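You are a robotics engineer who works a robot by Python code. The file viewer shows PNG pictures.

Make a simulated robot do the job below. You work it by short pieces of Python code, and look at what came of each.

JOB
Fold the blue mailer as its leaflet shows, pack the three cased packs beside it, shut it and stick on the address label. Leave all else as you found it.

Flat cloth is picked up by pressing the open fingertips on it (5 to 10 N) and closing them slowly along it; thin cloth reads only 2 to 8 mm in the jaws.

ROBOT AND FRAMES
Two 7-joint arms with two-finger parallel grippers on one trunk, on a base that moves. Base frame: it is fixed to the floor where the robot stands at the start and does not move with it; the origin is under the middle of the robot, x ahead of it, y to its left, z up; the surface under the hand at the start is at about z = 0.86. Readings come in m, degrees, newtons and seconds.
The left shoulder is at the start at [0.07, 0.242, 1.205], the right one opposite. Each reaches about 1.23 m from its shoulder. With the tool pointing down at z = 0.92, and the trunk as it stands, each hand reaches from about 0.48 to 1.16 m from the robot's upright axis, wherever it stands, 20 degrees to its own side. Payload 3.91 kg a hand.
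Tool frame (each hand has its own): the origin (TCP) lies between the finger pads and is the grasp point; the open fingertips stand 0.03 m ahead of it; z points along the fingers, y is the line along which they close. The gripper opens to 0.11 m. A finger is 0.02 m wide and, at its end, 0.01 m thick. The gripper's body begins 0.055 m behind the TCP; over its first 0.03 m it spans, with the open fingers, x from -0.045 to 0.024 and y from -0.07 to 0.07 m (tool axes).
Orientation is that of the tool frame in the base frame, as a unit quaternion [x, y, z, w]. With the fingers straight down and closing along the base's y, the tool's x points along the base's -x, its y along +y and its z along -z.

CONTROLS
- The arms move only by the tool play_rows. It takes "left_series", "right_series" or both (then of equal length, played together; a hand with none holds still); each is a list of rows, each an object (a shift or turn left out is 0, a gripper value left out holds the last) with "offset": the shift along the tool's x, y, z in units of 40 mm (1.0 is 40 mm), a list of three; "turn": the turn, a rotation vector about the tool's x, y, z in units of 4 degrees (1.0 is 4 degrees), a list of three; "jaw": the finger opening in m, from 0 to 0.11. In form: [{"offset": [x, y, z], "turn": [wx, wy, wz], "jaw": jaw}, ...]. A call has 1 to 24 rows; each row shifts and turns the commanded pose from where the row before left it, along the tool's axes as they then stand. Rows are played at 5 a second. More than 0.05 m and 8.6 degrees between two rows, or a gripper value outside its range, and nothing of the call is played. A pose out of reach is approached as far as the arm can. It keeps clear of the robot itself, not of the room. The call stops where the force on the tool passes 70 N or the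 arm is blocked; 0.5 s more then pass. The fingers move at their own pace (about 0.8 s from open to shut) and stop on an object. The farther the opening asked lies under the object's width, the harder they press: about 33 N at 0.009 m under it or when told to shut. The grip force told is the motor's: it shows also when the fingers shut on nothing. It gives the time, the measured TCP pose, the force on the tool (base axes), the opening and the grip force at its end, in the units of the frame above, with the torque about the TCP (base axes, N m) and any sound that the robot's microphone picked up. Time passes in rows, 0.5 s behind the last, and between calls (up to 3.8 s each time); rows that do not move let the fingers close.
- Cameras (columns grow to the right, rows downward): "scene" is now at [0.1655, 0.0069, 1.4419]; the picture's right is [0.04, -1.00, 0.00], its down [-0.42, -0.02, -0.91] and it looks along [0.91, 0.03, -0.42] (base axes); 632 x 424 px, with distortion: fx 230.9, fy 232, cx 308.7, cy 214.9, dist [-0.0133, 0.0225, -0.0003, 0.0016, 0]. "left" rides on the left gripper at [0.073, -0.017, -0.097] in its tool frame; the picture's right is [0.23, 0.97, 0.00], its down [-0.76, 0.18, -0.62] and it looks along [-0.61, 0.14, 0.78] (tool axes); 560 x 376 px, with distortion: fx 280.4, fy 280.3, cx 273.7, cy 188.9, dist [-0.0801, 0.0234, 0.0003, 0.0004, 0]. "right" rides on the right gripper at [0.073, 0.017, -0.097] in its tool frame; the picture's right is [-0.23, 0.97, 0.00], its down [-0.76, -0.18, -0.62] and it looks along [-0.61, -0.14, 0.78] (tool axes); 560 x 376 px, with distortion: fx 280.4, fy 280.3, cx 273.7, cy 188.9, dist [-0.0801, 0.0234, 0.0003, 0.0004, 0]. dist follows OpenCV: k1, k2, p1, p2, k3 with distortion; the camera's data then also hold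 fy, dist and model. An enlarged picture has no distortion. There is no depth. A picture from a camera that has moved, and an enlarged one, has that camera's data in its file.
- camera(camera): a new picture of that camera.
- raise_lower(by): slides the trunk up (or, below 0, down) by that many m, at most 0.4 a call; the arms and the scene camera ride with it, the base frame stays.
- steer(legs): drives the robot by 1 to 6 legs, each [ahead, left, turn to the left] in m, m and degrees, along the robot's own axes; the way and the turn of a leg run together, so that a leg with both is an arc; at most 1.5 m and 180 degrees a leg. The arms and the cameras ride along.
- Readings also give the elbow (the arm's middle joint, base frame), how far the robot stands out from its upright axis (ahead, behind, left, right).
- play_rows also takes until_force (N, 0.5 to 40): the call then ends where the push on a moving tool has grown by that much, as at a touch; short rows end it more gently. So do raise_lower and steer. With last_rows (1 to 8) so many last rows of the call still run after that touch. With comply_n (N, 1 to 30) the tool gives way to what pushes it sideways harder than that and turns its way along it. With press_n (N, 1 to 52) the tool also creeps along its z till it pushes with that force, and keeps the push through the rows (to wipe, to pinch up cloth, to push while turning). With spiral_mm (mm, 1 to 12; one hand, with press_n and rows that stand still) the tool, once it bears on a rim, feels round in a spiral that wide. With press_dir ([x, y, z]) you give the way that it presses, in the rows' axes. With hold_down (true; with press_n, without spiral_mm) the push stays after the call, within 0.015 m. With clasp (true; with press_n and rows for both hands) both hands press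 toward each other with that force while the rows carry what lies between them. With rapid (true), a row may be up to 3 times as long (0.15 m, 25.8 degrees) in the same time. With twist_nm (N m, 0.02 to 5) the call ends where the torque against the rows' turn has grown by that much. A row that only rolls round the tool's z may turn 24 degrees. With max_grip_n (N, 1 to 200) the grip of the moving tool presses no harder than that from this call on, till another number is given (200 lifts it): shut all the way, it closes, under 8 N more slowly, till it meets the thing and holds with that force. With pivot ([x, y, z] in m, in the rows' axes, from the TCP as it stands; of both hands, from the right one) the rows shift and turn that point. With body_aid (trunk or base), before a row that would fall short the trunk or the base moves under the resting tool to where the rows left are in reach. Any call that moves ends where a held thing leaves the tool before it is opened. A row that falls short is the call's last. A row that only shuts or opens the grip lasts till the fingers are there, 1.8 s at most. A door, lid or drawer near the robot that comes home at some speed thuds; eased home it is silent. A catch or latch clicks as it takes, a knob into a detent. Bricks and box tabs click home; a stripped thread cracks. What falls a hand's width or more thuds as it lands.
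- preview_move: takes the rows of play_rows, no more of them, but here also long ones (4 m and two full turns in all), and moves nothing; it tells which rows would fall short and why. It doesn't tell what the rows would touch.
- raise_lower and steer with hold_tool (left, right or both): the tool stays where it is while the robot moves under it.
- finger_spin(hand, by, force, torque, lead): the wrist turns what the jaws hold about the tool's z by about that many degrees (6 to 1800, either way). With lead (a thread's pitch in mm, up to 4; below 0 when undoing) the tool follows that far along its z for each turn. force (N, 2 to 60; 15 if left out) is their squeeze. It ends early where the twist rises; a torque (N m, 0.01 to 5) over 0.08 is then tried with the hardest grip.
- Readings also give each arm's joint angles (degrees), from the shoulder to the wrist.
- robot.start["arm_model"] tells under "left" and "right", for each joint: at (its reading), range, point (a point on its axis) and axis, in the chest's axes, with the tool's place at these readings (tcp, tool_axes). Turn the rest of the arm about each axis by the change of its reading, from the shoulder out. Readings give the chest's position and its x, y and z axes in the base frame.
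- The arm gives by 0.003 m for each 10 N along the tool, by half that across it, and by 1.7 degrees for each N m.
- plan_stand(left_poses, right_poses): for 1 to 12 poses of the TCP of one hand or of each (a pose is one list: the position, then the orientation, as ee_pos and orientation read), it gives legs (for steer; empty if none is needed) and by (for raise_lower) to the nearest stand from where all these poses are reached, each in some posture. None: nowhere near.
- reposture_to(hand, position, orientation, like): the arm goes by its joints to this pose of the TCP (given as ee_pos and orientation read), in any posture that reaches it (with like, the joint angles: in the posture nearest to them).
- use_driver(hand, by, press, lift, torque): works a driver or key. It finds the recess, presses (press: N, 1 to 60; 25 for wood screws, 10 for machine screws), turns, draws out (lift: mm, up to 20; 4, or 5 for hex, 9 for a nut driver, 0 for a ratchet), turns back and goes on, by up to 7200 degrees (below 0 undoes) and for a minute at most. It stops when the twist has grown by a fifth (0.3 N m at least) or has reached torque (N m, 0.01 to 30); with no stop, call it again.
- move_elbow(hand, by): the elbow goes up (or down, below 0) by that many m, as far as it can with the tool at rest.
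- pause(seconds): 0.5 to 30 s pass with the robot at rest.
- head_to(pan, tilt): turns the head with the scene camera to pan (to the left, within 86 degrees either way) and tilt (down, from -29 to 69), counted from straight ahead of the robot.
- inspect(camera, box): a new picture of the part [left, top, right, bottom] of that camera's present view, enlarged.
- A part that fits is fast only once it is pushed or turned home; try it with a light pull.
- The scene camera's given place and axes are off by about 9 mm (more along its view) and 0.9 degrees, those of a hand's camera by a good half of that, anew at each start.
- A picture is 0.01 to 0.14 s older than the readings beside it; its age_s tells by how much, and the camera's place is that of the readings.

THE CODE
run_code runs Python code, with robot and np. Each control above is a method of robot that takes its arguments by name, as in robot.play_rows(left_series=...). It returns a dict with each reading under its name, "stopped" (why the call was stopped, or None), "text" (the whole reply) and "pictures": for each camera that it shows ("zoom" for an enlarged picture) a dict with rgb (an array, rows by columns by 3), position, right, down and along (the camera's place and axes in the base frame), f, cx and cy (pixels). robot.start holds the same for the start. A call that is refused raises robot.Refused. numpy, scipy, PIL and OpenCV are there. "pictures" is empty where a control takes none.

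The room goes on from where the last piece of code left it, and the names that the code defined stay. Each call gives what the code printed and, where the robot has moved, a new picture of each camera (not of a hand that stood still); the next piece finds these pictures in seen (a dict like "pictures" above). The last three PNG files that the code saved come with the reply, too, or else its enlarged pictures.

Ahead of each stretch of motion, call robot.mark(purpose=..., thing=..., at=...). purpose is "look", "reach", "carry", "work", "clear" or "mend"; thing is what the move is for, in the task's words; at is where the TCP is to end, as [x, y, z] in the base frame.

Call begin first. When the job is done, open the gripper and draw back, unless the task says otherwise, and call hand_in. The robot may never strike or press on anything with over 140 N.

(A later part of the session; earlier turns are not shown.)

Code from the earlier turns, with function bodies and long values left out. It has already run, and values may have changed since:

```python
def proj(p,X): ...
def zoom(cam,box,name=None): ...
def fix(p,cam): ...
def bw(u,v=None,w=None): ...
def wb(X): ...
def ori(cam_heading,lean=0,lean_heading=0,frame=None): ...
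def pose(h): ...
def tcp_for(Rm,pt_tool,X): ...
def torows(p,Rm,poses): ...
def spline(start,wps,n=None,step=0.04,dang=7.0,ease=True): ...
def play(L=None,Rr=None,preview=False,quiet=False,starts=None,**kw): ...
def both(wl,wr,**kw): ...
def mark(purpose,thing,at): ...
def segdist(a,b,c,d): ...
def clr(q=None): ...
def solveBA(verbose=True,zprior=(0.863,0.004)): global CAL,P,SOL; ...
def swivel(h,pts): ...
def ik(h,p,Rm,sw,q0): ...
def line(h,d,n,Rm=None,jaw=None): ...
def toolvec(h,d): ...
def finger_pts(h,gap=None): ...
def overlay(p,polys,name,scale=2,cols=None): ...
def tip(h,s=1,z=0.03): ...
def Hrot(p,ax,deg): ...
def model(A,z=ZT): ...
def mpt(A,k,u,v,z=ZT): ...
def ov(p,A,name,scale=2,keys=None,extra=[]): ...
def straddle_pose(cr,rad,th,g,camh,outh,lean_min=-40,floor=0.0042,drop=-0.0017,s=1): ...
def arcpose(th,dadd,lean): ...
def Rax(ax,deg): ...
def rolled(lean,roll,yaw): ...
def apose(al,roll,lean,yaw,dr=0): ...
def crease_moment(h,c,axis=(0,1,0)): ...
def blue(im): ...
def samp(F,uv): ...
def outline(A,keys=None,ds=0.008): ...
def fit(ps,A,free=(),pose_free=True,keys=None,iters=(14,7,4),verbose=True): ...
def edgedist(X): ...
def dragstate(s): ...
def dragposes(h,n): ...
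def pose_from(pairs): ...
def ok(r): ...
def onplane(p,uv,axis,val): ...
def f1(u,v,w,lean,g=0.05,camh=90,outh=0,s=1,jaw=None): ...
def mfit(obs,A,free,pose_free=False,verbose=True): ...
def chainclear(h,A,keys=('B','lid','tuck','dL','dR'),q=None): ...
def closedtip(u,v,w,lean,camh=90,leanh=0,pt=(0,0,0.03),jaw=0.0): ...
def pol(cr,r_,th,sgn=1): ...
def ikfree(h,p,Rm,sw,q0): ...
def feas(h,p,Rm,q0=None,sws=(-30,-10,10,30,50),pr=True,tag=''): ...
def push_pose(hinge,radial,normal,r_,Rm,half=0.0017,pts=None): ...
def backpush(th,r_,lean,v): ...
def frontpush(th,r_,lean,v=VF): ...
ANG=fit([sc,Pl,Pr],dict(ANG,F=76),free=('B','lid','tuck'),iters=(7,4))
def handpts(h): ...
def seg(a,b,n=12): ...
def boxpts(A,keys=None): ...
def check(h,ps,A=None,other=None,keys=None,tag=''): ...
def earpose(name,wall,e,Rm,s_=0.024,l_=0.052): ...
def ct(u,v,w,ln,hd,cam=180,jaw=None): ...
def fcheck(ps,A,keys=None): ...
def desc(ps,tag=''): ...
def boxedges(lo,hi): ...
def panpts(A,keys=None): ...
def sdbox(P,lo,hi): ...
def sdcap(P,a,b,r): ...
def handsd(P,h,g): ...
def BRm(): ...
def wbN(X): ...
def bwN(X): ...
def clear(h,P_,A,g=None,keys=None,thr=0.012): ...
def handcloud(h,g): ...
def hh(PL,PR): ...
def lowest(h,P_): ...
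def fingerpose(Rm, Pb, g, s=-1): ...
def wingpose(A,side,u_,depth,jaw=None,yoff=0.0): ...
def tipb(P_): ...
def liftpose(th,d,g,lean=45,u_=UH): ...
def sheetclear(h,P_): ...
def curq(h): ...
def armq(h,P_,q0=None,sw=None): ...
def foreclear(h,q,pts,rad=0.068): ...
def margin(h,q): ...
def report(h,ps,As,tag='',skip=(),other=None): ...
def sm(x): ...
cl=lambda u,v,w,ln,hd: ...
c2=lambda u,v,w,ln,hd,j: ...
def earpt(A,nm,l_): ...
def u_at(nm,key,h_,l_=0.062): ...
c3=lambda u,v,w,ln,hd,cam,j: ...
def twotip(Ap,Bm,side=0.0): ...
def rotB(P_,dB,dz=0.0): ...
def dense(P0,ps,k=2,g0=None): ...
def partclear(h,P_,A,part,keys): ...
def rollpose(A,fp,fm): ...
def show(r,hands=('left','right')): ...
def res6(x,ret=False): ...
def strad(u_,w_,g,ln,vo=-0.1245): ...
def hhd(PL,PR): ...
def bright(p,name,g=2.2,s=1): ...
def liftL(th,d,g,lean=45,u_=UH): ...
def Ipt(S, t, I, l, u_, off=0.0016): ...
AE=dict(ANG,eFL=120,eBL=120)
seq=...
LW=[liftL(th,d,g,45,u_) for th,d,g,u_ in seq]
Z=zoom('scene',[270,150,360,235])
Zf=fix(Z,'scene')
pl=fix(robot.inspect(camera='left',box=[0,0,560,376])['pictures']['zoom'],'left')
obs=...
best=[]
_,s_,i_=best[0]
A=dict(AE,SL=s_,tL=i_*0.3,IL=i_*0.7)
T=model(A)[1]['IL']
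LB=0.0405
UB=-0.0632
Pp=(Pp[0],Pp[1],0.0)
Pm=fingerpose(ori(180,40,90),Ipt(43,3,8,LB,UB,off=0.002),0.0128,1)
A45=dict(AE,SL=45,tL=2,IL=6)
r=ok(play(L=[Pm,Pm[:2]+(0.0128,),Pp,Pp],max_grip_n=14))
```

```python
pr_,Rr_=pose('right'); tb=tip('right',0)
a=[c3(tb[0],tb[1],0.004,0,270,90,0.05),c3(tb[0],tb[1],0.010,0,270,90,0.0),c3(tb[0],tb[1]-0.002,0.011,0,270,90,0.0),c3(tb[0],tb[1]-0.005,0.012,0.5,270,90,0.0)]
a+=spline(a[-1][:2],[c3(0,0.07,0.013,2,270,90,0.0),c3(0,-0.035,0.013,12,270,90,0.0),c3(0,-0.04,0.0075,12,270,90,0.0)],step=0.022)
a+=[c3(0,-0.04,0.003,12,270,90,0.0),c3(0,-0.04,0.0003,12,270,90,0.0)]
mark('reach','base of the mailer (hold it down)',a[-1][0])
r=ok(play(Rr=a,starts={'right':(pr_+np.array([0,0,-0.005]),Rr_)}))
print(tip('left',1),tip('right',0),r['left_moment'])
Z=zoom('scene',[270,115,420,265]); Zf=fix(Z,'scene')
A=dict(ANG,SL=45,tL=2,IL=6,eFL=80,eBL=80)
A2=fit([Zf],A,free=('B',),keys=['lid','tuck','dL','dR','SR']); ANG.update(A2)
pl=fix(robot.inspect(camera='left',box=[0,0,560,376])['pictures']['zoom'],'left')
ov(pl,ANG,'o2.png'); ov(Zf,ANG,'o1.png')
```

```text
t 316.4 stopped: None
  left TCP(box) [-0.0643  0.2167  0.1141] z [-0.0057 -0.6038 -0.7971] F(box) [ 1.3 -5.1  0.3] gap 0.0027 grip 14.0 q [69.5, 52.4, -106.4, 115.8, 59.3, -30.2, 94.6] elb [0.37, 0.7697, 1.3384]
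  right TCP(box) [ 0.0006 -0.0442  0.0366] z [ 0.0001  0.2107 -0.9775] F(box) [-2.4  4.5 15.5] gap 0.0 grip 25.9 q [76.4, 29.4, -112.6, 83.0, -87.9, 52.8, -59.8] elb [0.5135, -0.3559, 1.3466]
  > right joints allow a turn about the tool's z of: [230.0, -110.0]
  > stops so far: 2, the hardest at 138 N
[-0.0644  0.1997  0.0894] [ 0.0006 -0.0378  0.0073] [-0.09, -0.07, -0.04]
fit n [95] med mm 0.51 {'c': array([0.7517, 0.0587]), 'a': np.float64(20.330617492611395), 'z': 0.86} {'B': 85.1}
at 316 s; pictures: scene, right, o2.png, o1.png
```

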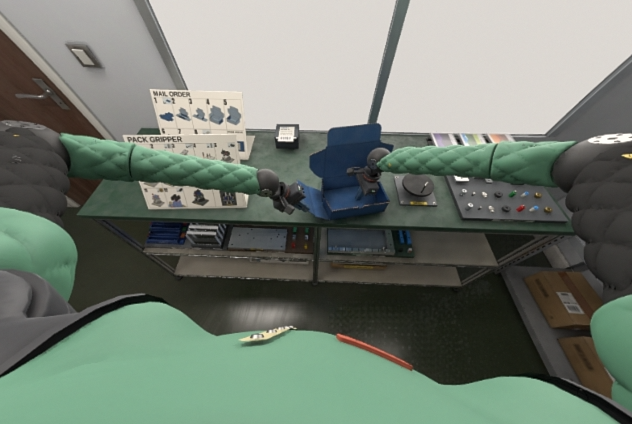

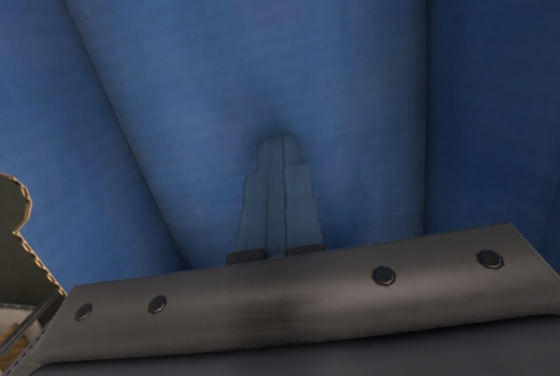

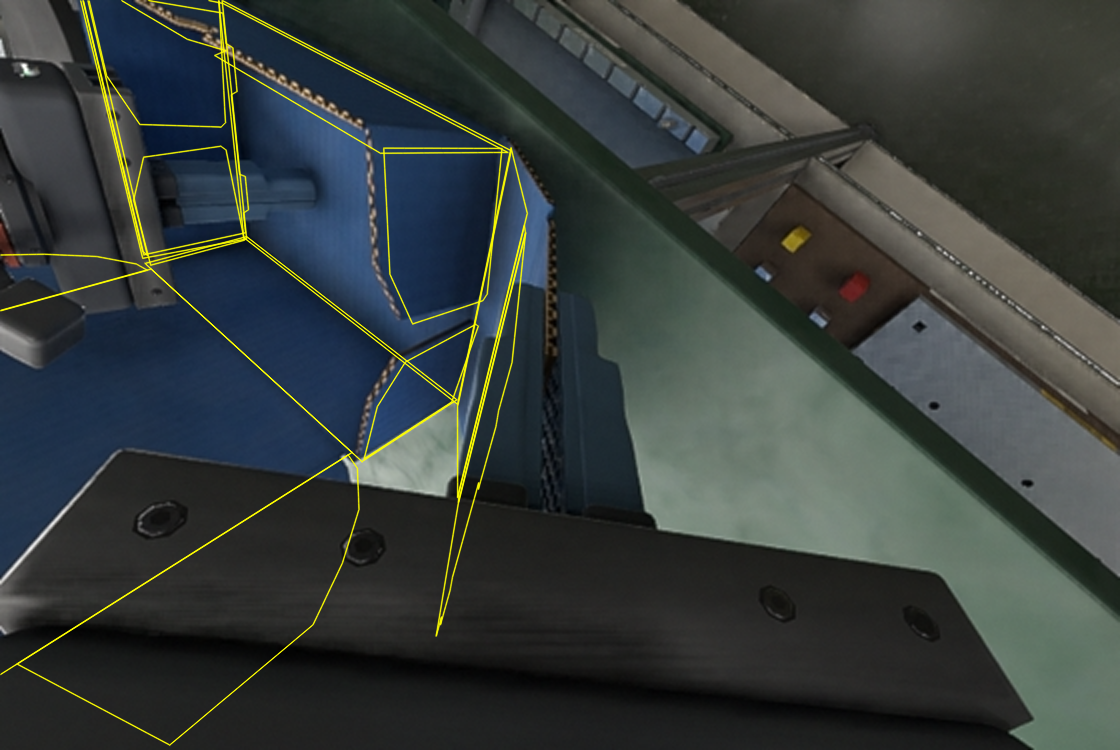

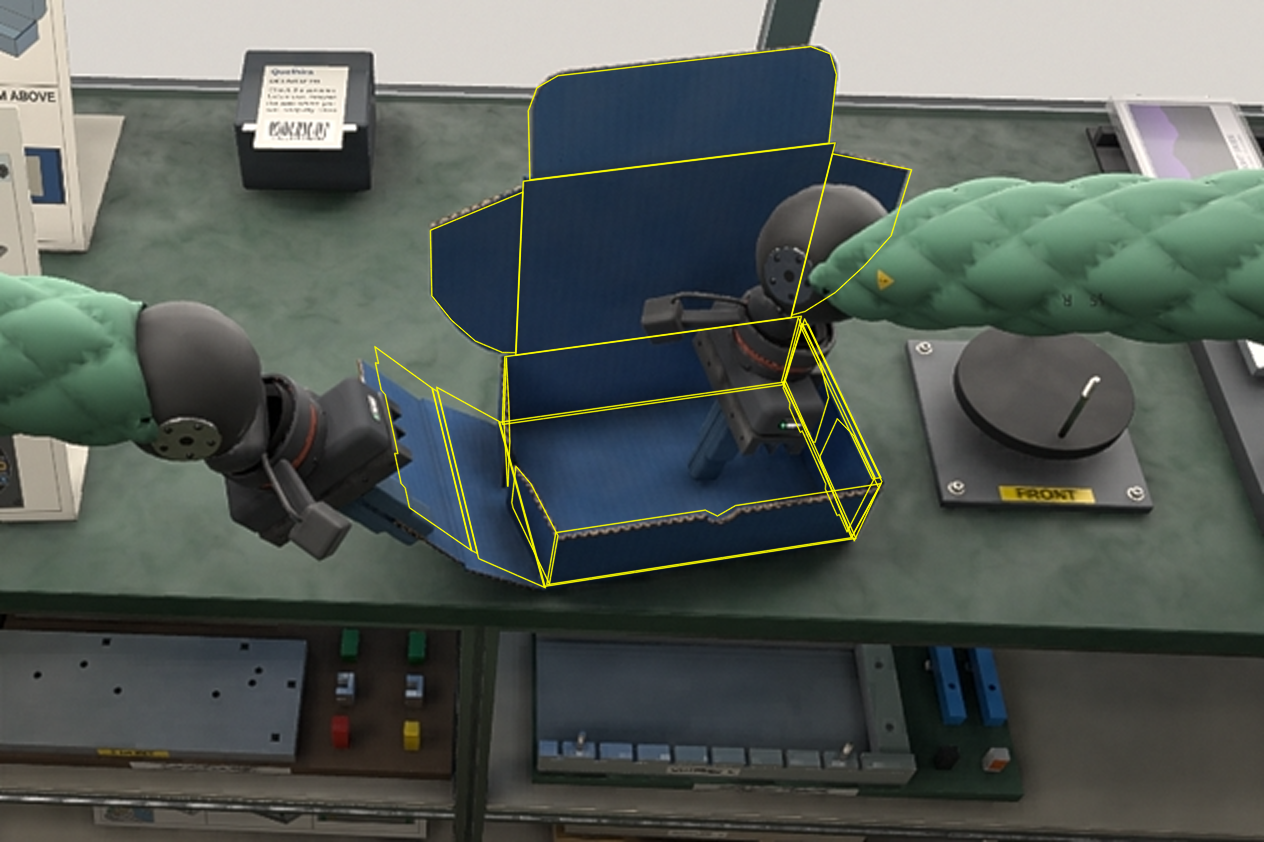

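```python
ANG.update(SL=38,tL=4,IL=11,F=85)
tb=tip('left',1); print(tb,Ipt(38,4,11,LB,tb[0],off=0.002))
UB=tb[0]
seq=[(41,0.008,37),(44,0.012,37),(48,0.016,37),(53,0.02,37),(59,0.025,37),(65,0.03,37),(71,0.035,37),(77,0.04,37),(82,0.045,37),(86,0.045,37),(89,0.045,37)]
b=[(pose('left')[0],pose('left')[1],0.008)]+[fingerpose(ori(180,ln,90),Ipt(s_,4,10,LB,UB,off=0.002),g,1) for s_,g,ln in seq]
As=[ANG]+[dict(ANG,SL=s_,tL=4,IL=10) for s_,_,_ in seq]
report('left',b[::3]+[b[-1]],As[::3]+[As[-1]],'push',other=pose('right'))
mark('work','left side wall (fold up)',b[-1][0])
r=play(L=b,until_force=13,max_grip_n=200)
print(tip('left',1),tip('right',0),r['left_moment'])
Z=zoom('scene',[270,115,420,265]); Zf=fix(Z,'scene')
A=dict(ANG,SL=89,tL=4,IL=10,eFL=89,eBL=89)
A2=fit([Zf],A,free=('B',),keys=['lid','tuck','dL','dR','SR']); ANG.update(A2)
pl=fix(robot.inspect(camera='left',box=[0,0,560,376])['pictures']['zoom'],'left')
ov(pl,ANG,'o2.png'); ov(Zf,ANG,'o1.png')
```

```text
[-0.0741  0.2104  0.0894] [-0.0741  0.209   0.0824]
push 0 [-0.074  0.209  0.09 ] {'f+/IL': -0.2, 'f-/IL': 4.7} sheet 181 190 lid-fore 184 marg 29 [69, 52, -106, 115, 61, -30, 93] 167
push 1 [-0.074  0.188  0.101] {'f+/IL': 0.5, 'f-/IL': 7.8} sheet 196 197 lid-fore 171 marg 30 [71, 50, -107, 114, 62, -30, 93] 143
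push 2 [-0.074  0.152  0.123] {'f+/IL': 0.5} sheet 226 213 lid-fore 159 marg 30 [74, 46, -108, 114, 62, -31, 97] 103
push 3 [-0.074  0.111  0.135] {'f+/IL': 0.5} sheet 259 222 lid-fore 149 marg 31 [77, 42, -109, 113, 62, -32, 101] 68
push 4 [-0.074  0.097  0.135] {'f+/IL': 0.5} sheet 270 223 lid-fore 144 marg 32 [77, 41, -109, 112, 61, -32, 102] 60
t 324.1 stopped: None
  left TCP(box) [-0.0744  0.1169  0.1607] z [ 0.0033 -0.5997 -0.8002] F(box) [-0.4 -0.  -0.2] gap 0.0445 grip 0.3 q [72.5, 42.1, -103.0, 113.2, 60.1, -36.6, 100.7] elb [0.4415, 0.6949, 1.3348]
  right TCP(box) [-0.0033 -0.0313  0.0345] z [-0.0049  0.2117 -0.9773] F(box) [-0.1  2.2  8.4] gap 0.0 grip 25.4 q [76.3, 29.4, -112.6, 82.9, -87.9, 52.7, -59.9] elb [0.5133, -0.3569, 1.3457]
  > left joints allow a turn about the tool's z of: [350.0, -130.0]
  > stops so far: 2, the hardest at 138 N
[-0.0744  0.1167  0.1233] [-0.0034 -0.0249  0.0052] [-0.01, 0.03, 0.0]
fit n [79] med mm 0.47 {'c': array([0.7504, 0.0608]), 'a': np.float64(22.014793673056552), 'z': 0.86} {'B': 85.8}
at 324 s; pictures: scene, left, o2.png, o1.png
```

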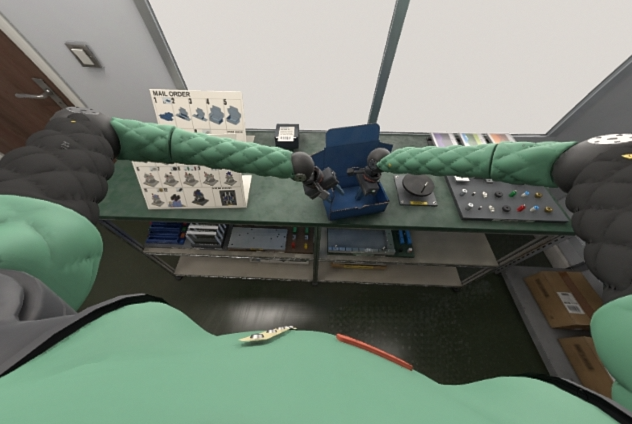

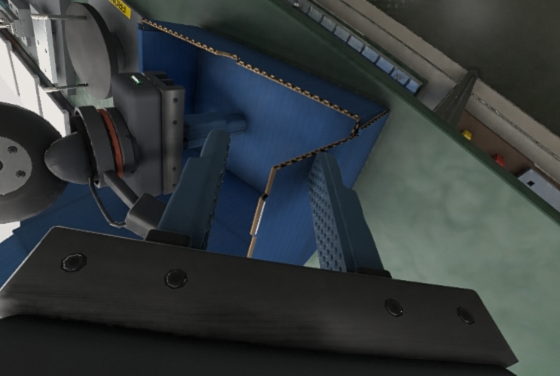

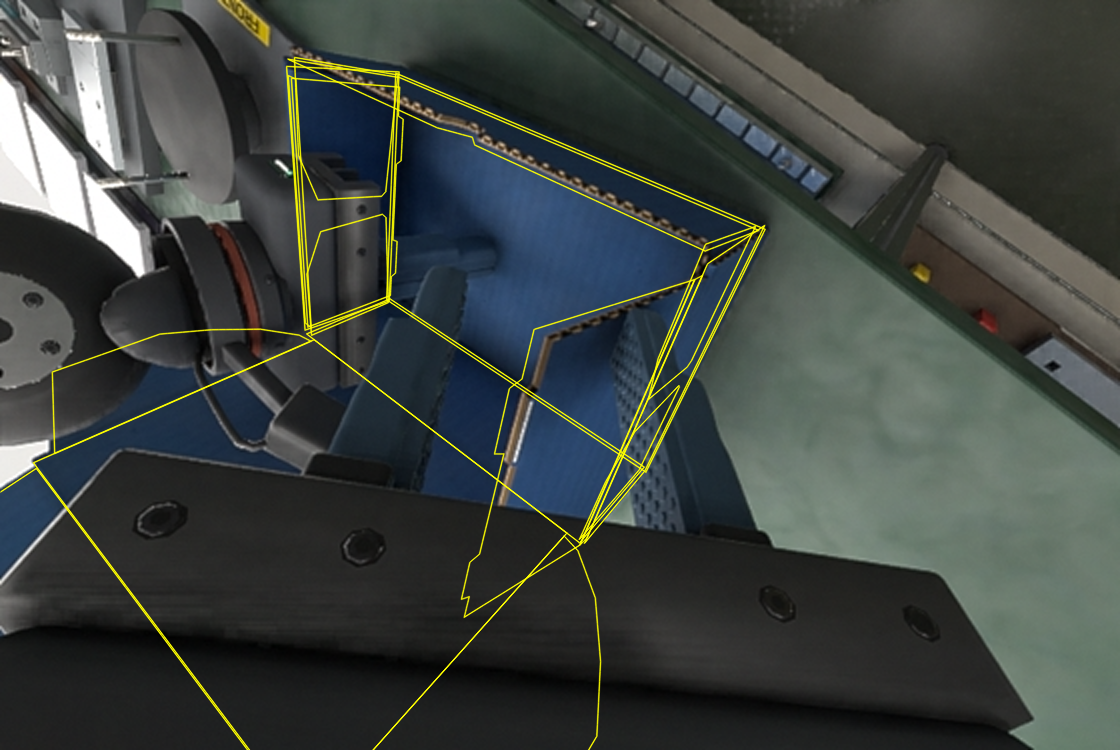

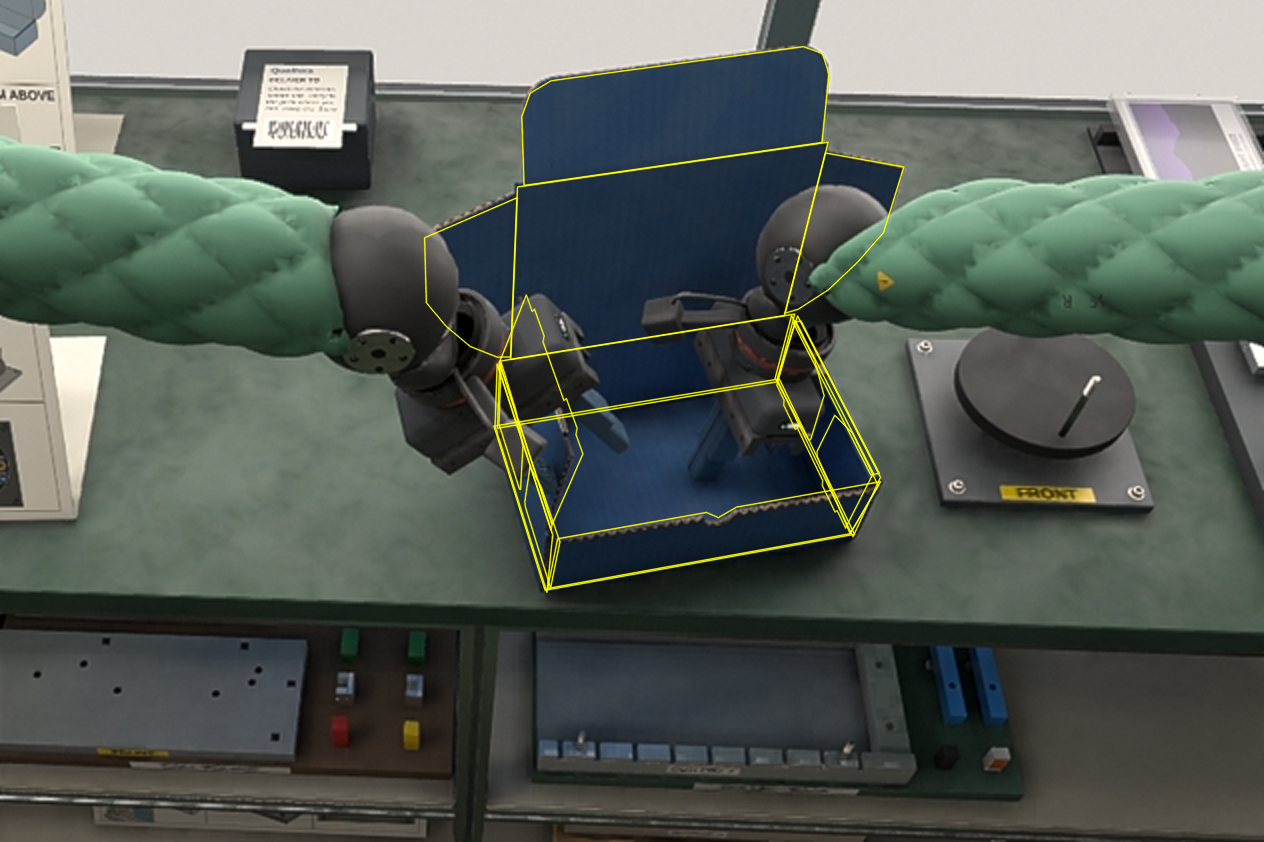

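```python
ANG.update(SL=88,tL=4,IL=10,F=84.5)
tb=tip('left',1); print(tb,Ipt(88,4,10,LB,tb[0],off=0.002)); UB=tb[0]
def RL(left,fwd):
    return BRm()@Rax([0,1,0],-fwd)@BRm().T@ori(180,left,90)
def corner(Rm,Pb,g,s,xo=0.0,yo=0.0,jaw=None):
    return (bw(*Pb)-0.03*Rm[:,2]-s*(g/2+yo)*Rm[:,1]-xo*Rm[:,0],Rm,g if jaw is None else jaw)
def AA(t_,i_): return dict(ANG,SL=90,tL=t_,IL=i_,eFL=90,eBL=90)
b1=[];A1=[]
for ph,g,ln in [(22,0.045,37),(32,0.045,37),(42,0.045,37),(52,0.045,37),(61,0.045,37),(68,0.04,36),(72,0.03,32),(73,0.02,28),(73,0.012,24)]:
    b1.append(fingerpose(ori(180,ln,90),Ipt(90,7,ph-7,LB,UB,off=0.002),g,1)); A1.append(AA(7,ph-7))
# change to the inner finger and slide back along the wall
for u_,g,ln,fw,l_ in [(UB+0.002,0.012,17,2,0.0615),(UB+0.012,0.018,12,8,0.062),(UB+0.026,0.028,11,14,0.062),(UB+0.042,0.04,11,20,0.062),(UB+0.056,0.051,11,25,0.062),(-0.003,0.06,11,29,0.062),(0.0,0.064,11,30,0.062)]:
    xo=0.009*min(1,fw/6)
    b1.append(corner(RL(ln,fw),Ipt(90,7,66,l_,u_-0.009*0,off=0.002),g,-1,xo,0.008)); A1.append(AA(7,66))
print(BRm().T@RL(11,30))
report('left',b1,A1,'p',other=pose('right'))
```

```text
[-0.0705  0.1164  0.1233] [-0.0705  0.1167  0.1214]
[[-0.866   0.0954  0.4908]
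 [ 0.      0.9816 -0.1908]
 [-0.5    -0.1652 -0.8501]]
p 0 [-0.071  0.089  0.133] {'f+/IL': 0.5} sheet 276 222 lid-fore 137 marg 33 [72, 41, -103, 111, 60, -36, 102] 54
p 1 [-0.071  0.082  0.13 ] {'f+/IL': 0.5, 'f-/IL': 11.9} sheet 280 221 lid-fore 134 marg 33 [72, 40, -103, 111, 59, -36, 103] 51
p 2 [-0.071  0.076  0.126] {'f+/IL': 0.4, 'f-/IL': 10.7} sheet 284 220 lid-fore 130 marg 34 [72, 39, -104, 110, 59, -36, 103] 49
p 3 [-0.071  0.071  0.121] {'f+/IL': 0.3, 'f-/IL': 10.5} sheet 286 218 lid-fore 127 marg 35 [72, 39, -104, 109, 59, -35, 103] 49
p 4 [-0.071  0.068  0.116] {'f+/IL': -1.0} sheet 288 216 lid-fore 124 marg 35 [72, 38, -104, 109, 59, -35, 104] 48
p 5 [-0.071  0.067  0.11 ] {'f+/IL': -1.7} sheet 289 215 lid-fore 122 marg 36 [71, 38, -104, 108, 59, -36, 103] 49
p 6 [-0.071  0.069  0.104] {'f+/IL': -1.7, 'f-/IL': 7.6} sheet 293 216 lid-fore 121 marg 36 [72, 36, -104, 108, 60, -40, 103] 45
p 7 [-0.071  0.073  0.1  ] {'f+/IL': -1.5, 'f-/IL': 4.1} sheet 298 218 lid-fore 122 marg 37 [72, 35, -104, 107, 62, -44, 102] 40
p 8 [-0.071  0.076  0.098] {'f+/IL': -0.8, 'f-/IL': 1.8} sheet 303 219 lid-fore 122 marg 37 [73, 34, -104, 107, 64, -48, 102] 36
p 9 [-0.065  0.075  0.097] {'f+/IL': 0.1, 'f-/IL': 0.1} sheet 320 224 lid-fore 122 marg 39 [74, 32, -104, 105, 64, -56, 102] 28
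p 10 [-0.049  0.078  0.099] {'f+/IL': 2.7, 'f-/IL': 0.3} sheet 325 228 lid-fore 127 marg 39 [75, 30, -105, 105, 59, -62, 105] 25
p 11 [-0.035  0.083  0.099] {'f+/IL': 4.2, 'f-/IL': 0.3} sheet 321 229 lid-fore 134 marg 39 [74, 30, -105, 105, 53, -65, 107] 25
p 12 [-0.018  0.089  0.099] {'f+/tL': 8.1, 'f+/IL': 5.5, 'f-/IL': 0.2} sheet 313 229 lid-fore 136 marg 38 [74, 30, -105, 106, 46, -67, 109] 24
p 13 [-0.004  0.094  0.099] {'f+/tL': 7.5, 'f+/IL': 7.2, 'f-/IL': 0.1} sheet 306 228 lid-fore 137 marg 38 [73, 31, -106, 106, 40, -68, 110] 18
p 14 [0.008 0.099 0.099] {'f+/tL': 9.8, 'f+/IL': 9.8, 'f-/IL': 0.3} sheet 300 227 lid-fore 137 marg 38 [73, 31, -106, 106, 35, -69, 111] 15
p 15 [0.012 0.101 0.099] {'f-/IL': 0.5} sheet 297 226 lid-fore 137 marg 38 [73, 31, -106, 106, 34, -70, 111] 14
at 324 s; pictures: none, as the robot has not moved
```

```python
mark('work','left inner wall (roll it in)',b1[-1][0])
bb=dense(pose('left'),b1,1,0.045); print(len(bb),[round(x[2],3) for x in bb])
r=ok(play(L=bb))
print(tip('left',-1),tip('left',1),tip('right',0),r['left_moment'])
Z=zoom('scene',[270,115,420,265]); Zf=fix(Z,'scene')
A=AA(7,66)
A2=fit([Zf],A,free=('B',),keys=['lid','tuck','dL','dR','SR']); ANG.update(A2)
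pl=fix(robot.inspect(camera='left',box=[0,0,560,376])['pictures']['zoom'],'left')
ov(pl,ANG,'o2.png'); ov(Zf,ANG,'o1.png')
```

```text
17 [0.045, 0.045, 0.045, 0.045, 0.045, 0.04, 0.03, 0.02, 0.012, 0.012, 0.012, 0.018, 0.028, 0.04, 0.051, 0.06, 0.064]
t 327.8 stopped: None
  left TCP(box) [-0.0017  0.1046  0.1249] z [ 0.4848 -0.1879 -0.8542] F(box) [-0.7 -0.1  1.3] gap 0.0642 grip 0.4 q [79.1, 29.5, -113.7, 107.2, 35.9, -66.8, 117.2] elb [0.5127, 0.601, 1.3678]
  right TCP(box) [-0.003  -0.0361  0.0335] z [ 0.0012  0.2119 -0.9773] F(box) [-0.4  2.   8.6] gap 0.0 grip 24.8 q [76.2, 29.4, -112.6, 82.8, -88.0, 52.6, -60.0] elb [0.5103, -0.3564, 1.3436]
  > left joints allow a turn about the tool's z of: [310.0, -130.0]
  > stops so far: 2, the hardest at 138 N
[0.0099 0.0674 0.1045] [0.0159 0.1305 0.094 ] [-0.003  -0.0297  0.0042] [-0.07, -0.01, -0.06]
fit n [73] med mm 0.41 {'c': array([0.7502, 0.0594]), 'a': np.float64(22.423666724594206), 'z': 0.86} {'B': 85.7}
at 328 s; pictures: scene, left, o2.png, o1.png
```

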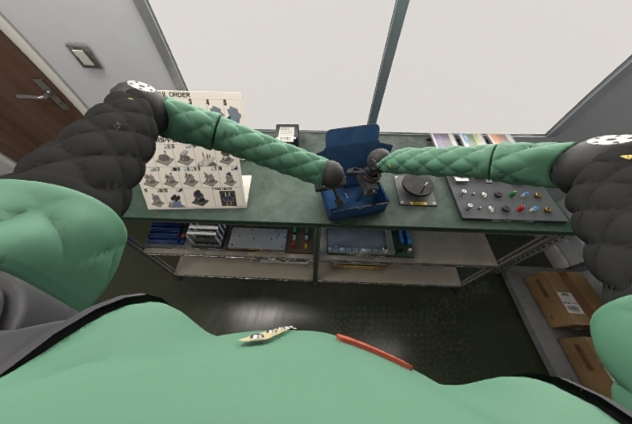

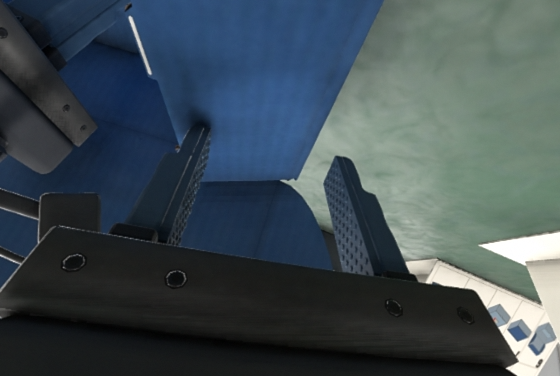

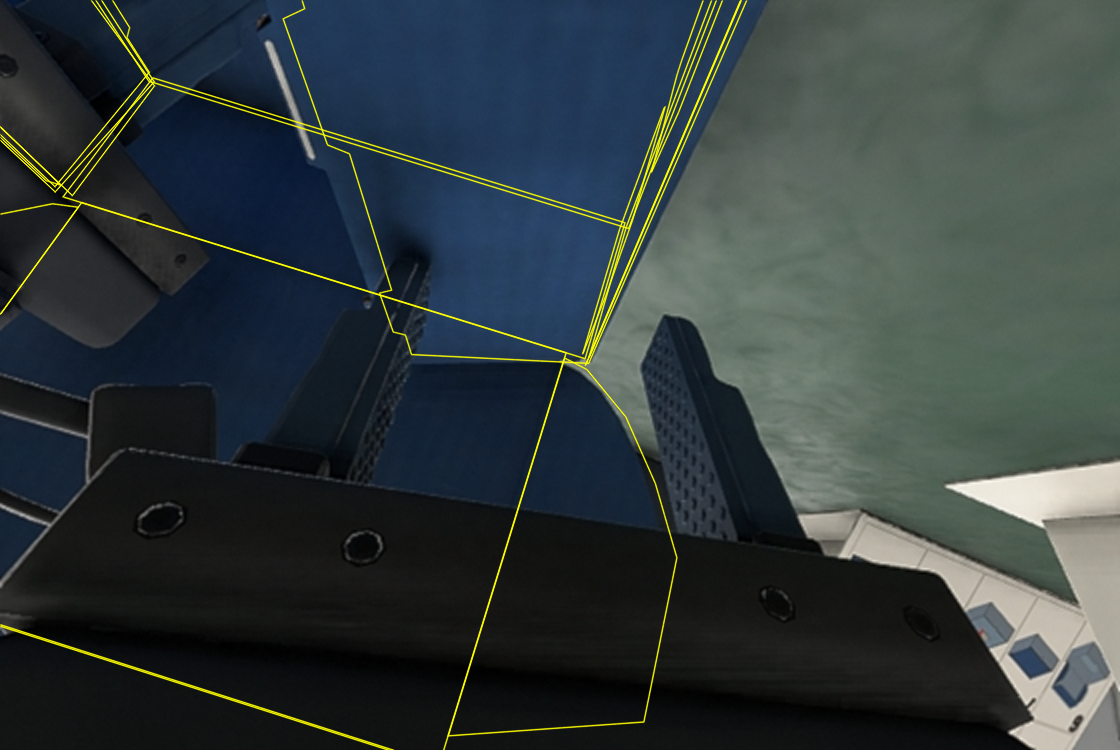

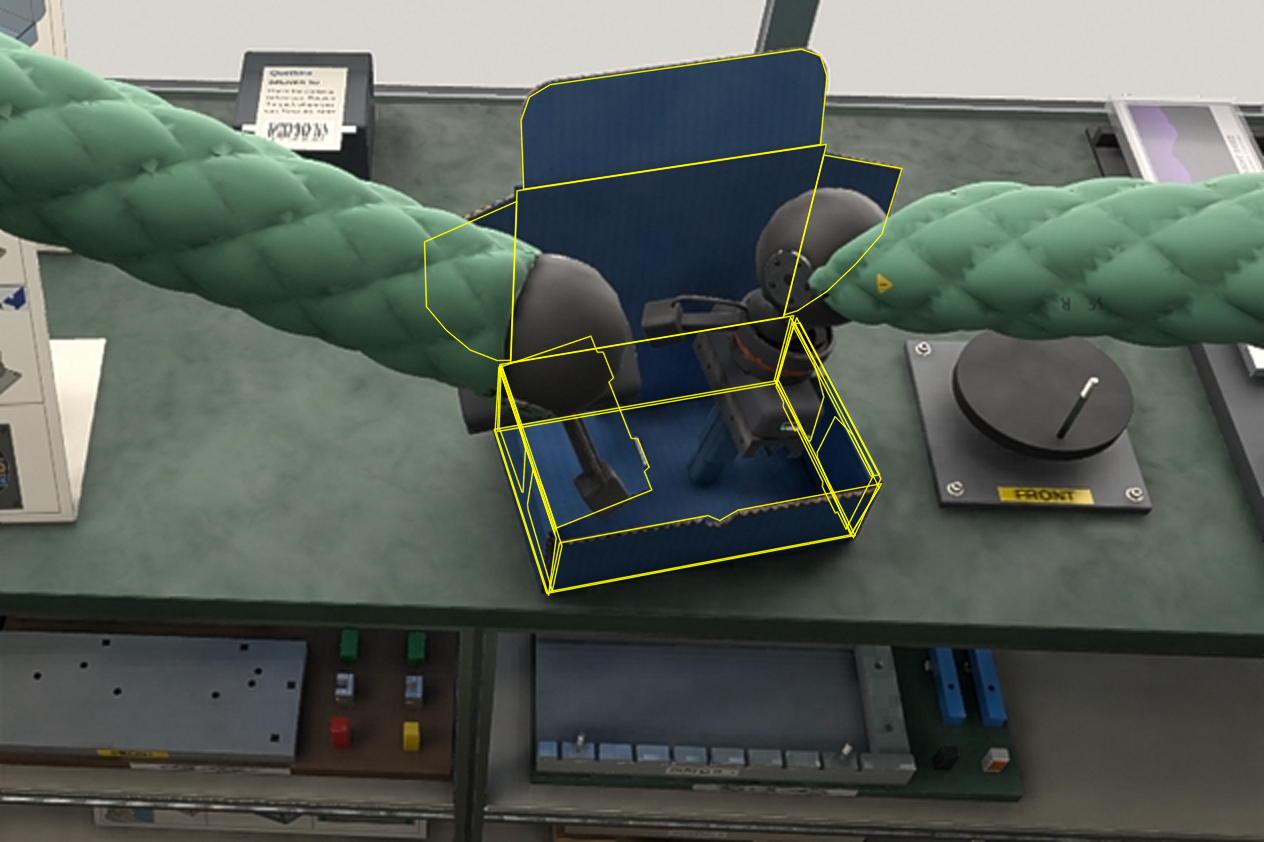

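```python
b2=[];A2_=[]
for ph,t_,ln in [(81,7,11),(91,8,10),(102,8,9),(113,9,8),(124,10,6),(135,11,4),(146,16,3),(156,24,2),(165,33,1),(172,42,0)]:
    Apt=Ipt(90,t_,ph-t_,0.055,0.001,off=0.002); g=(0.1255-Apt[1])/np.cos(np.radians(ln))
    b2.append(corner(RL(ln,30),Apt,g,-1,0.009)); A2_.append(AA(t_,ph-t_))
report('left',b2,A2_,'r',other=pose('right'))
bb=dense(pose('left'),b2,1,0.064); print([round(x[2],3) for x in bb])
mark('work','left inner wall (roll it in)',bb[-1][0])
r=ok(play(L=bb))
print(tip('left',-1),tip('left',1),tip('right',0),r['left_moment'])
Z=zoom('scene',[270,115,420,265]); Zf=fix(Z,'scene')
A2=fit([Zf],AA(42,130),free=('B',),keys=['lid','tuck','dL','dR','SR']); ANG.update(A2)
pl=fix(robot.inspect(camera='left',box=[0,0,560,376])['pictures']['zoom'],'left')
ov(pl,ANG,'o2.png'); ov(Zf,ANG,'o1.png')
```

```text
r 0 [0.012 0.096 0.091] {'f+/SL': 6.4, 'f+/tL': 3.8, 'f+/IL': 3.9, 'f-/IL': 0.5} sheet 302 232 lid-fore 134 marg 33 [78, 29, -114, 105, 36, -66, 117] 15
r 1 [0.011 0.095 0.082] {'f+/SL': 3.0, 'f+/tL': 3.0, 'f+/IL': 4.0, 'f-/IL': 0.5} sheet 303 230 lid-fore 132 marg 33 [78, 28, -114, 104, 36, -67, 117] 14
r 2 [0.011 0.096 0.072] {'f+/eBL': 6.7, 'f+/SL': 3.0, 'f+/tL': 3.2, 'f+/IL': 5.5, 'f-/IL': 0.6} sheet 303 228 lid-fore 131 marg 33 [77, 27, -114, 103, 36, -67, 118] 7
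r 3 [0.011 0.097 0.063] {'f+/eFL': 11.4, 'f+/eBL': 5.8, 'f+/SL': 3.0, 'f+/tL': 4.7, 'f+/IL': 6.9, 'f-/IL': 0.6} sheet 302 226 lid-fore 130 marg 33 [76, 27, -114, 103, 36, -68, 118] 4
r 4 [0.01  0.099 0.054] {'f+/eFL': 8.8, 'f+/eBL': 5.8, 'f+/SL': 3.0, 'f+/tL': 5.2, 'f+/IL': 7.2, 'f-/IL': 0.6} sheet 302 224 lid-fore 128 marg 32 [76, 26, -115, 102, 37, -69, 118] 4
r 5 [0.01  0.102 0.047] {'f+/eFL': 7.5, 'f+/eBL': 5.8, 'f+/SL': 3.0, 'f+/tL': 4.9, 'f+/IL': 6.8, 'f-/IL': 0.6} sheet 302 223 lid-fore 127 marg 32 [76, 25, -115, 101, 37, -71, 117] 3
r 6 [0.009 0.106 0.04 ] {'f+/eFL': 6.9, 'f+/eBL': 5.8, 'f+/SL': 3.0, 'f+/tL': 4.8, 'f+/IL': 7.2, 'f-/IL': 0.6} sheet 300 222 lid-fore 126 marg 32 [75, 25, -115, 100, 37, -71, 117] 6
r 7 [0.009 0.11  0.035] {'f+/eFL': 6.5, 'f+/eBL': 5.8, 'f+/SL': 3.0, 'f+/tL': 4.4, 'f+/IL': 7.5, 'f-/IL': 0.5} sheet 297 221 lid-fore 126 marg 32 [75, 25, -115, 100, 38, -72, 117] 7
r 8 [0.009 0.113 0.032] {'f+/eFL': 6.1, 'f+/eBL': 5.8, 'f+/SL': 3.0, 'f+/tL': 3.8, 'body/tL': 11.6, 'f+/IL': 7.6, 'f-/IL': 0.5, 'body/IL': 11.6} sheet 295 220 lid-fore 125 marg 32 [75, 25, -115, 100, 38, -73, 117] 9
r 9 [0.009 0.116 0.03 ] {'f+/eFL': 5.8, 'f-/eFL': 9.7, 'f+/eBL': 5.8, 'f-/eBL': 9.7, 'f+/SL': 3.0, 'f+/tL': 3.0, 'f-/tL': 8.1, 'body/tL': 10.3, 'f+/IL': 7.5, 'f-/IL': 0.4, 'body/IL': 10.3} sheet 294 220 lid-fore 125 marg 32 [75, 25, -115, 99, 38, -73, 117] 10
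[0.061, 0.061, 0.061, 0.061, 0.053, 0.046, 0.039, 0.032, 0.024, 0.019]
t 330.4 stopped: None
  left TCP(box) [-0.0082  0.113   0.0591] z [ 0.5039 -0.0196 -0.8635] F(box) [  1.4 -10.2   9.8] gap 0.0225 grip 12.8 q [75.8, 24.5, -116.3, 101.0, 37.6, -73.1, 119.3] elb [0.5227, 0.5597, 1.3369]
  right TCP(box) [-0.0027 -0.0349  0.0335] z [ 0.0046  0.2156 -0.9765] F(box) [1.  4.1 8.3] gap 0.0 grip 24.5 q [76.2, 29.4, -112.6, 82.8, -87.9, 52.5, -60.0] elb [0.5103, -0.3564, 1.3436]
  > left joints allow a turn about the tool's z of: [310.0, -130.0]
  > stops so far: 2, the hardest at 138 N
[0.0068 0.1012 0.0334] [0.007  0.1237 0.033 ] [-0.0026 -0.0284  0.0042] [-0.52, -0.27, -0.15]
fit n [82] med mm 0.43 {'c': array([0.7509, 0.06  ]), 'a': np.float64(22.418114955738275), 'z': 0.86} {'B': 86.7}
at 330 s; pictures: scene, left, o2.png, o1.png
```

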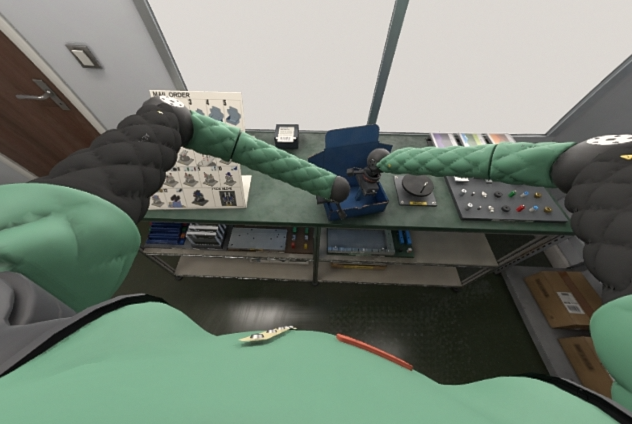

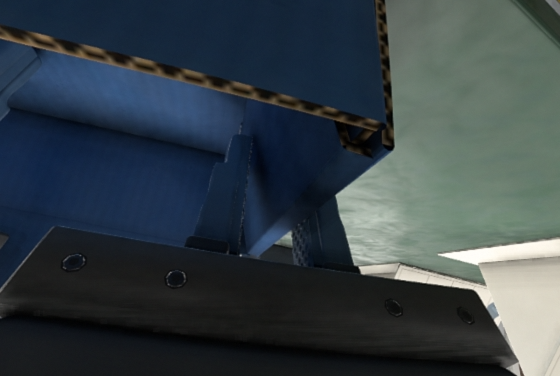

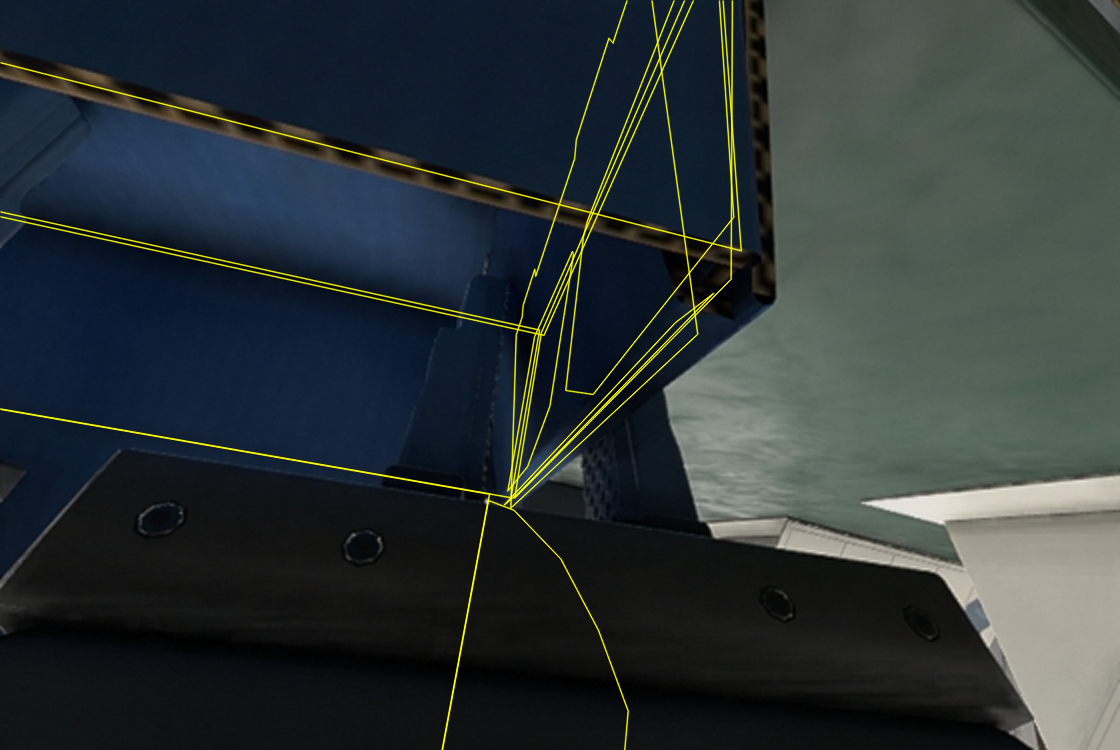

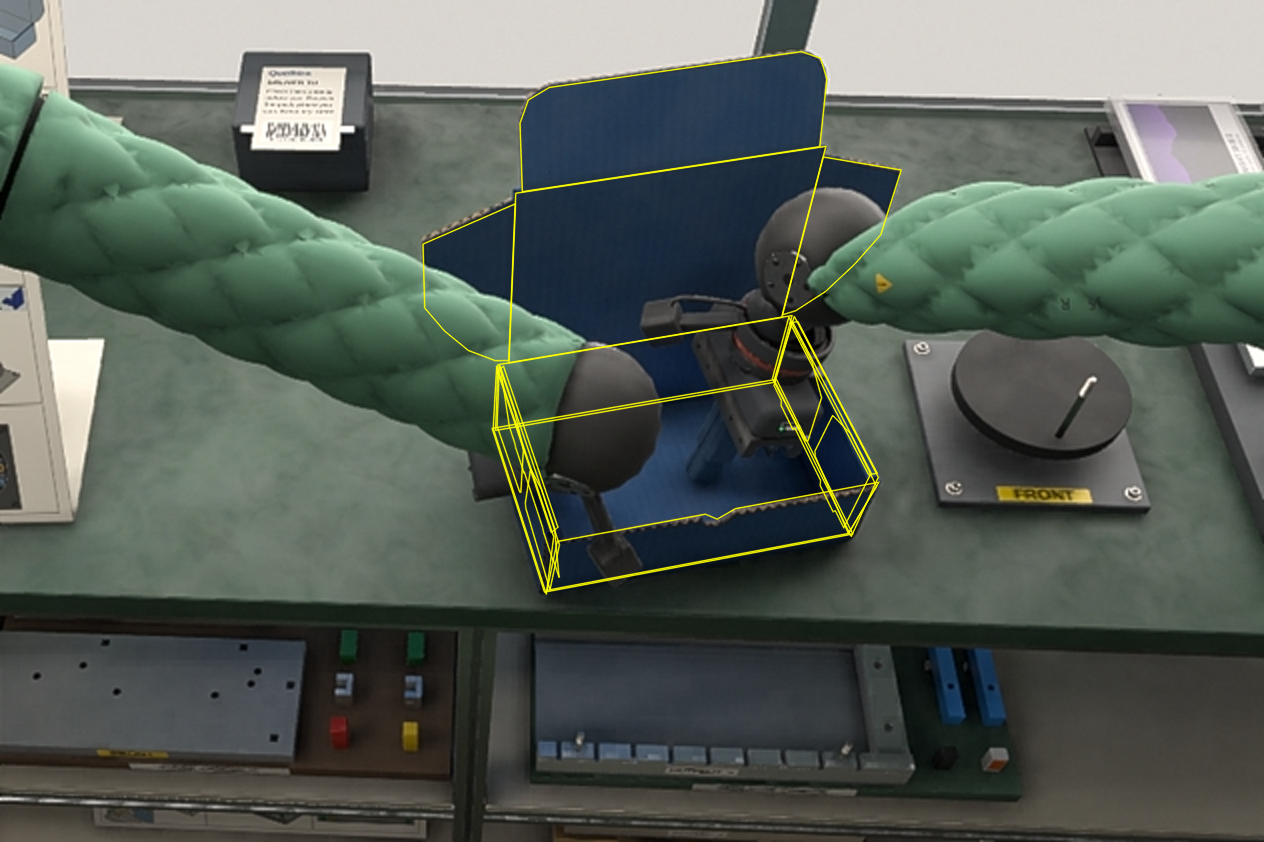

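```python
Z1=fix(zoom('left',[315,100,405,175]),'left'); bright(Z1,'z1.png',3.2)
Z2=fix(zoom('left',[205,90,295,180]),'left'); bright(Z2,'z2.png',3.2)
Z3=fix(zoom('right',[0,0,560,376]),'right'); bright(Z3,'z3.png',1.8)
```

```text
at 330 s; pictures: z1.png, z2.png, z3.png
```

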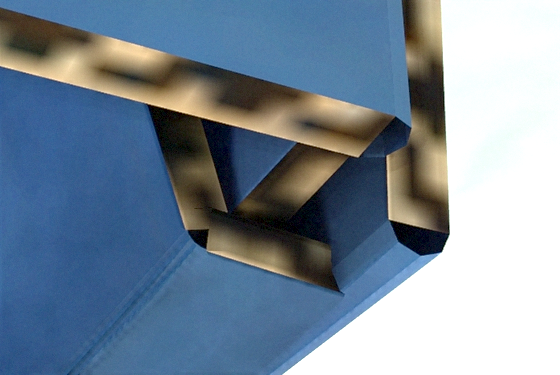

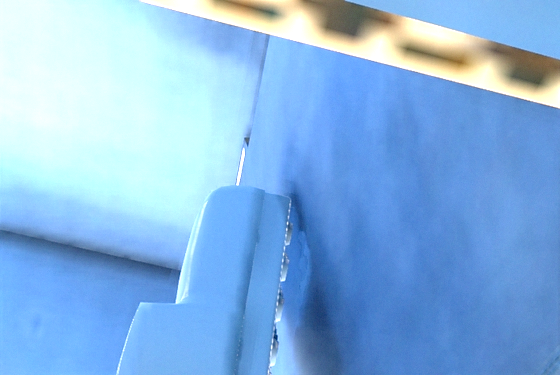

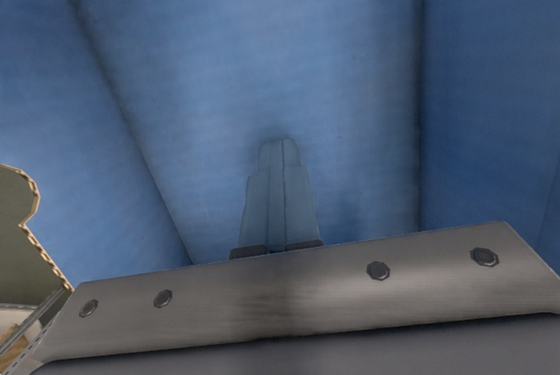

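```python
dL=BRm()@np.array([0,0.0025,0.004])
b=line('left',dL,2,jaw=0.0); b+= [b[-1]]*4
a=line('right',np.array([0,0,0.010]),3)
mark('work','left inner wall (press it out against the ears)',b[-1][0])
r=ok(play(L=b,Rr=a,max_grip_n=33))
print(tip('left',-1),tip('left',1),tip('right',0),r['left_moment'])
Z1=fix(zoom('left',[300,100,405,185]),'left'); bright(Z1,'z1.png',3.2)
Z=zoom('scene',[270,115,420,265],'z.png')
```

```text
t 332.3 stopped: None
  left TCP(box) [-0.0083  0.1183  0.0599] z [ 0.5071 -0.0035 -0.8619] F(box) [-0.9 -0.9  4. ] gap 0.0088 grip 33.1 q [76.0, 24.8, -116.4, 101.5, 37.9, -74.2, 119.0] elb [0.5251, 0.5616, 1.3373]
  right TCP(box) [-0.0047 -0.0337  0.0417] z [ 0.001   0.2108 -0.9775] F(box) [-0.8 -0.9  0.7] gap 0.0 grip 24.5 q [76.7, 29.7, -112.6, 83.8, -88.1, 53.0, -59.2] elb [0.5141, -0.3584, 1.3511]
  > left joints allow a turn about the tool's z of: [310.0, -130.0]
  > right joints allow a turn about the tool's z of: [230.0, -110.0]
  > stops so far: 2, the hardest at 138 N
[0.0069 0.1138 0.034 ] [0.007  0.1226 0.034 ] [-0.0046 -0.0274  0.0124] [0.1, -0.23, -0.04]
at 332 s; pictures: scene, right, left, z1.png, z.png
```

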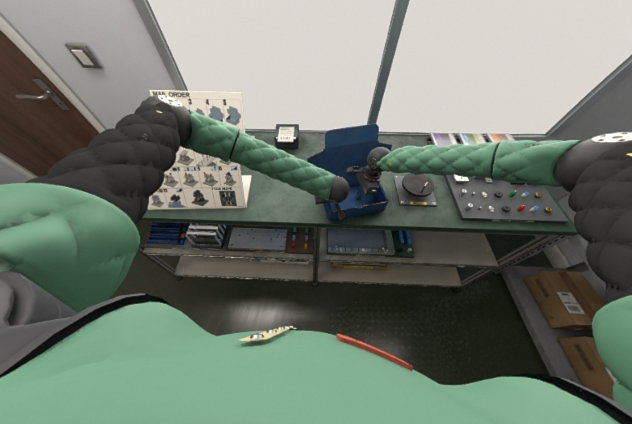

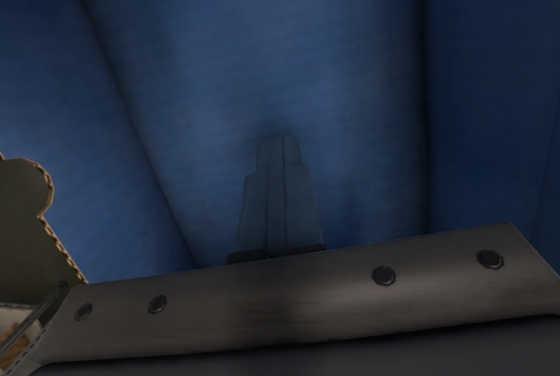

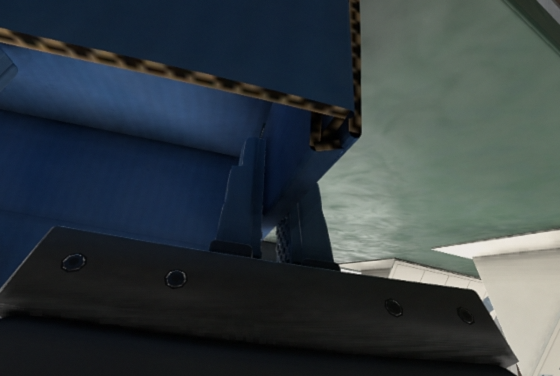

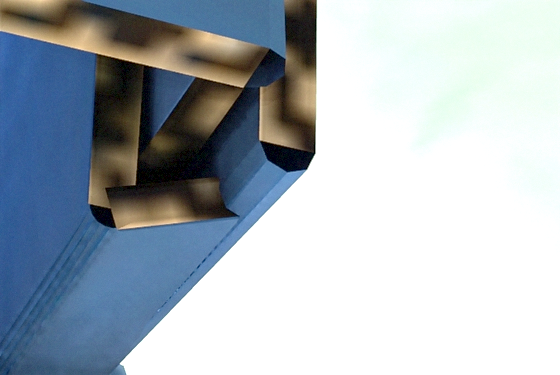

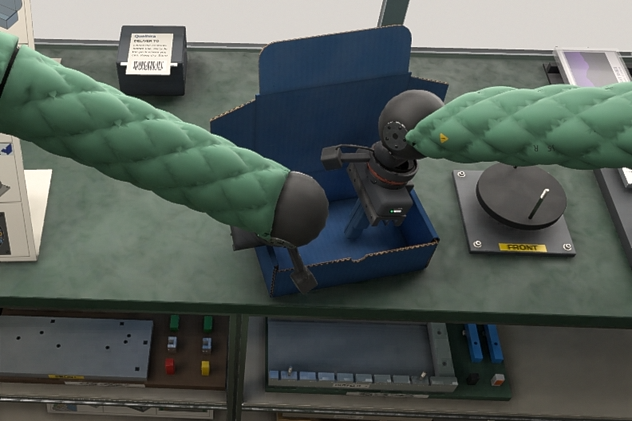

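```python
mark('work','left inner wall (press its top down)',pose('left')[0]-np.array([0,0,0.02]))
r=ok(play(L=line('left',np.zeros(3),2,jaw=0.0),max_grip_n=7,quiet=None))
r=play(L=line('left',np.array([0,0,-0.036]),13),until_force=38)
print(tip('left',0),r['left_moment'])
Z1=fix(zoom('left',[280,120,420,260]),'left'); bright(Z1,'z1.png',3.2)
Z=zoom('scene',[270,115,420,265],'z.png')
```

```text
t 333.0 stopped: None
  left TCP(box) [-0.0084  0.1183  0.0598] z [ 0.5058 -0.0012 -0.8627] F(box) [-0.3  1.   4.5] gap 0.0091 grip 8.4 q [76.0, 24.8, -116.4, 101.5, 37.9, -74.2, 118.9] elb [0.528, 0.5616, 1.3381]
  > left joints allow a turn about the tool's z of: [310.0, -130.0]
  > stops so far: 2, the hardest at 138 N
t 336.5 stopped: stopped in row 13 (left hand): the force on the tool changed by as much as was asked; the commanded pose now lies on the row's line, as far along as the tool got
  left TCP(box) [-0.0082  0.1168  0.0386] z [ 0.4617  0.0012 -0.887 ] F(box) [ 2.8 -0.4  5.7] gap 0.0095 grip 5.6 q [74.4, 24.6, -115.8, 99.3, 39.9, -72.0, 117.1] elb [0.52, 0.5577, 1.3206]
  right TCP(box) [-0.0042 -0.0339  0.0414] z [-0.0005  0.2096 -0.9778] F(box) [-0.3 -0.3  0.2] gap 0.0 grip 24.8 q [76.9, 29.8, -112.6, 84.0, -88.1, 53.1, -59.1] elb [0.5131, -0.3611, 1.3479]
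  > left joints allow a turn about the tool's z of: [310.0, -130.0]
  > heard: click, click
  > stops so far: 2, the hardest at 138 N
  > stopped in row 13 (left hand): the force on the tool changed by as much as was asked; the commanded pose now lies on the row's line, as far along as the tool got
  EXTRA {'heard': 'click, click', 'stopped in row 13 (left hand)': "the force on the tool changed by as much as was asked; the commanded pose now lies on the row's line, as far along as the tool got"}
[0.0056 0.1169 0.012 ] [-0.19, 0.37, -0.06]
at 336 s; pictures: scene, left, z1.png, z.png
```

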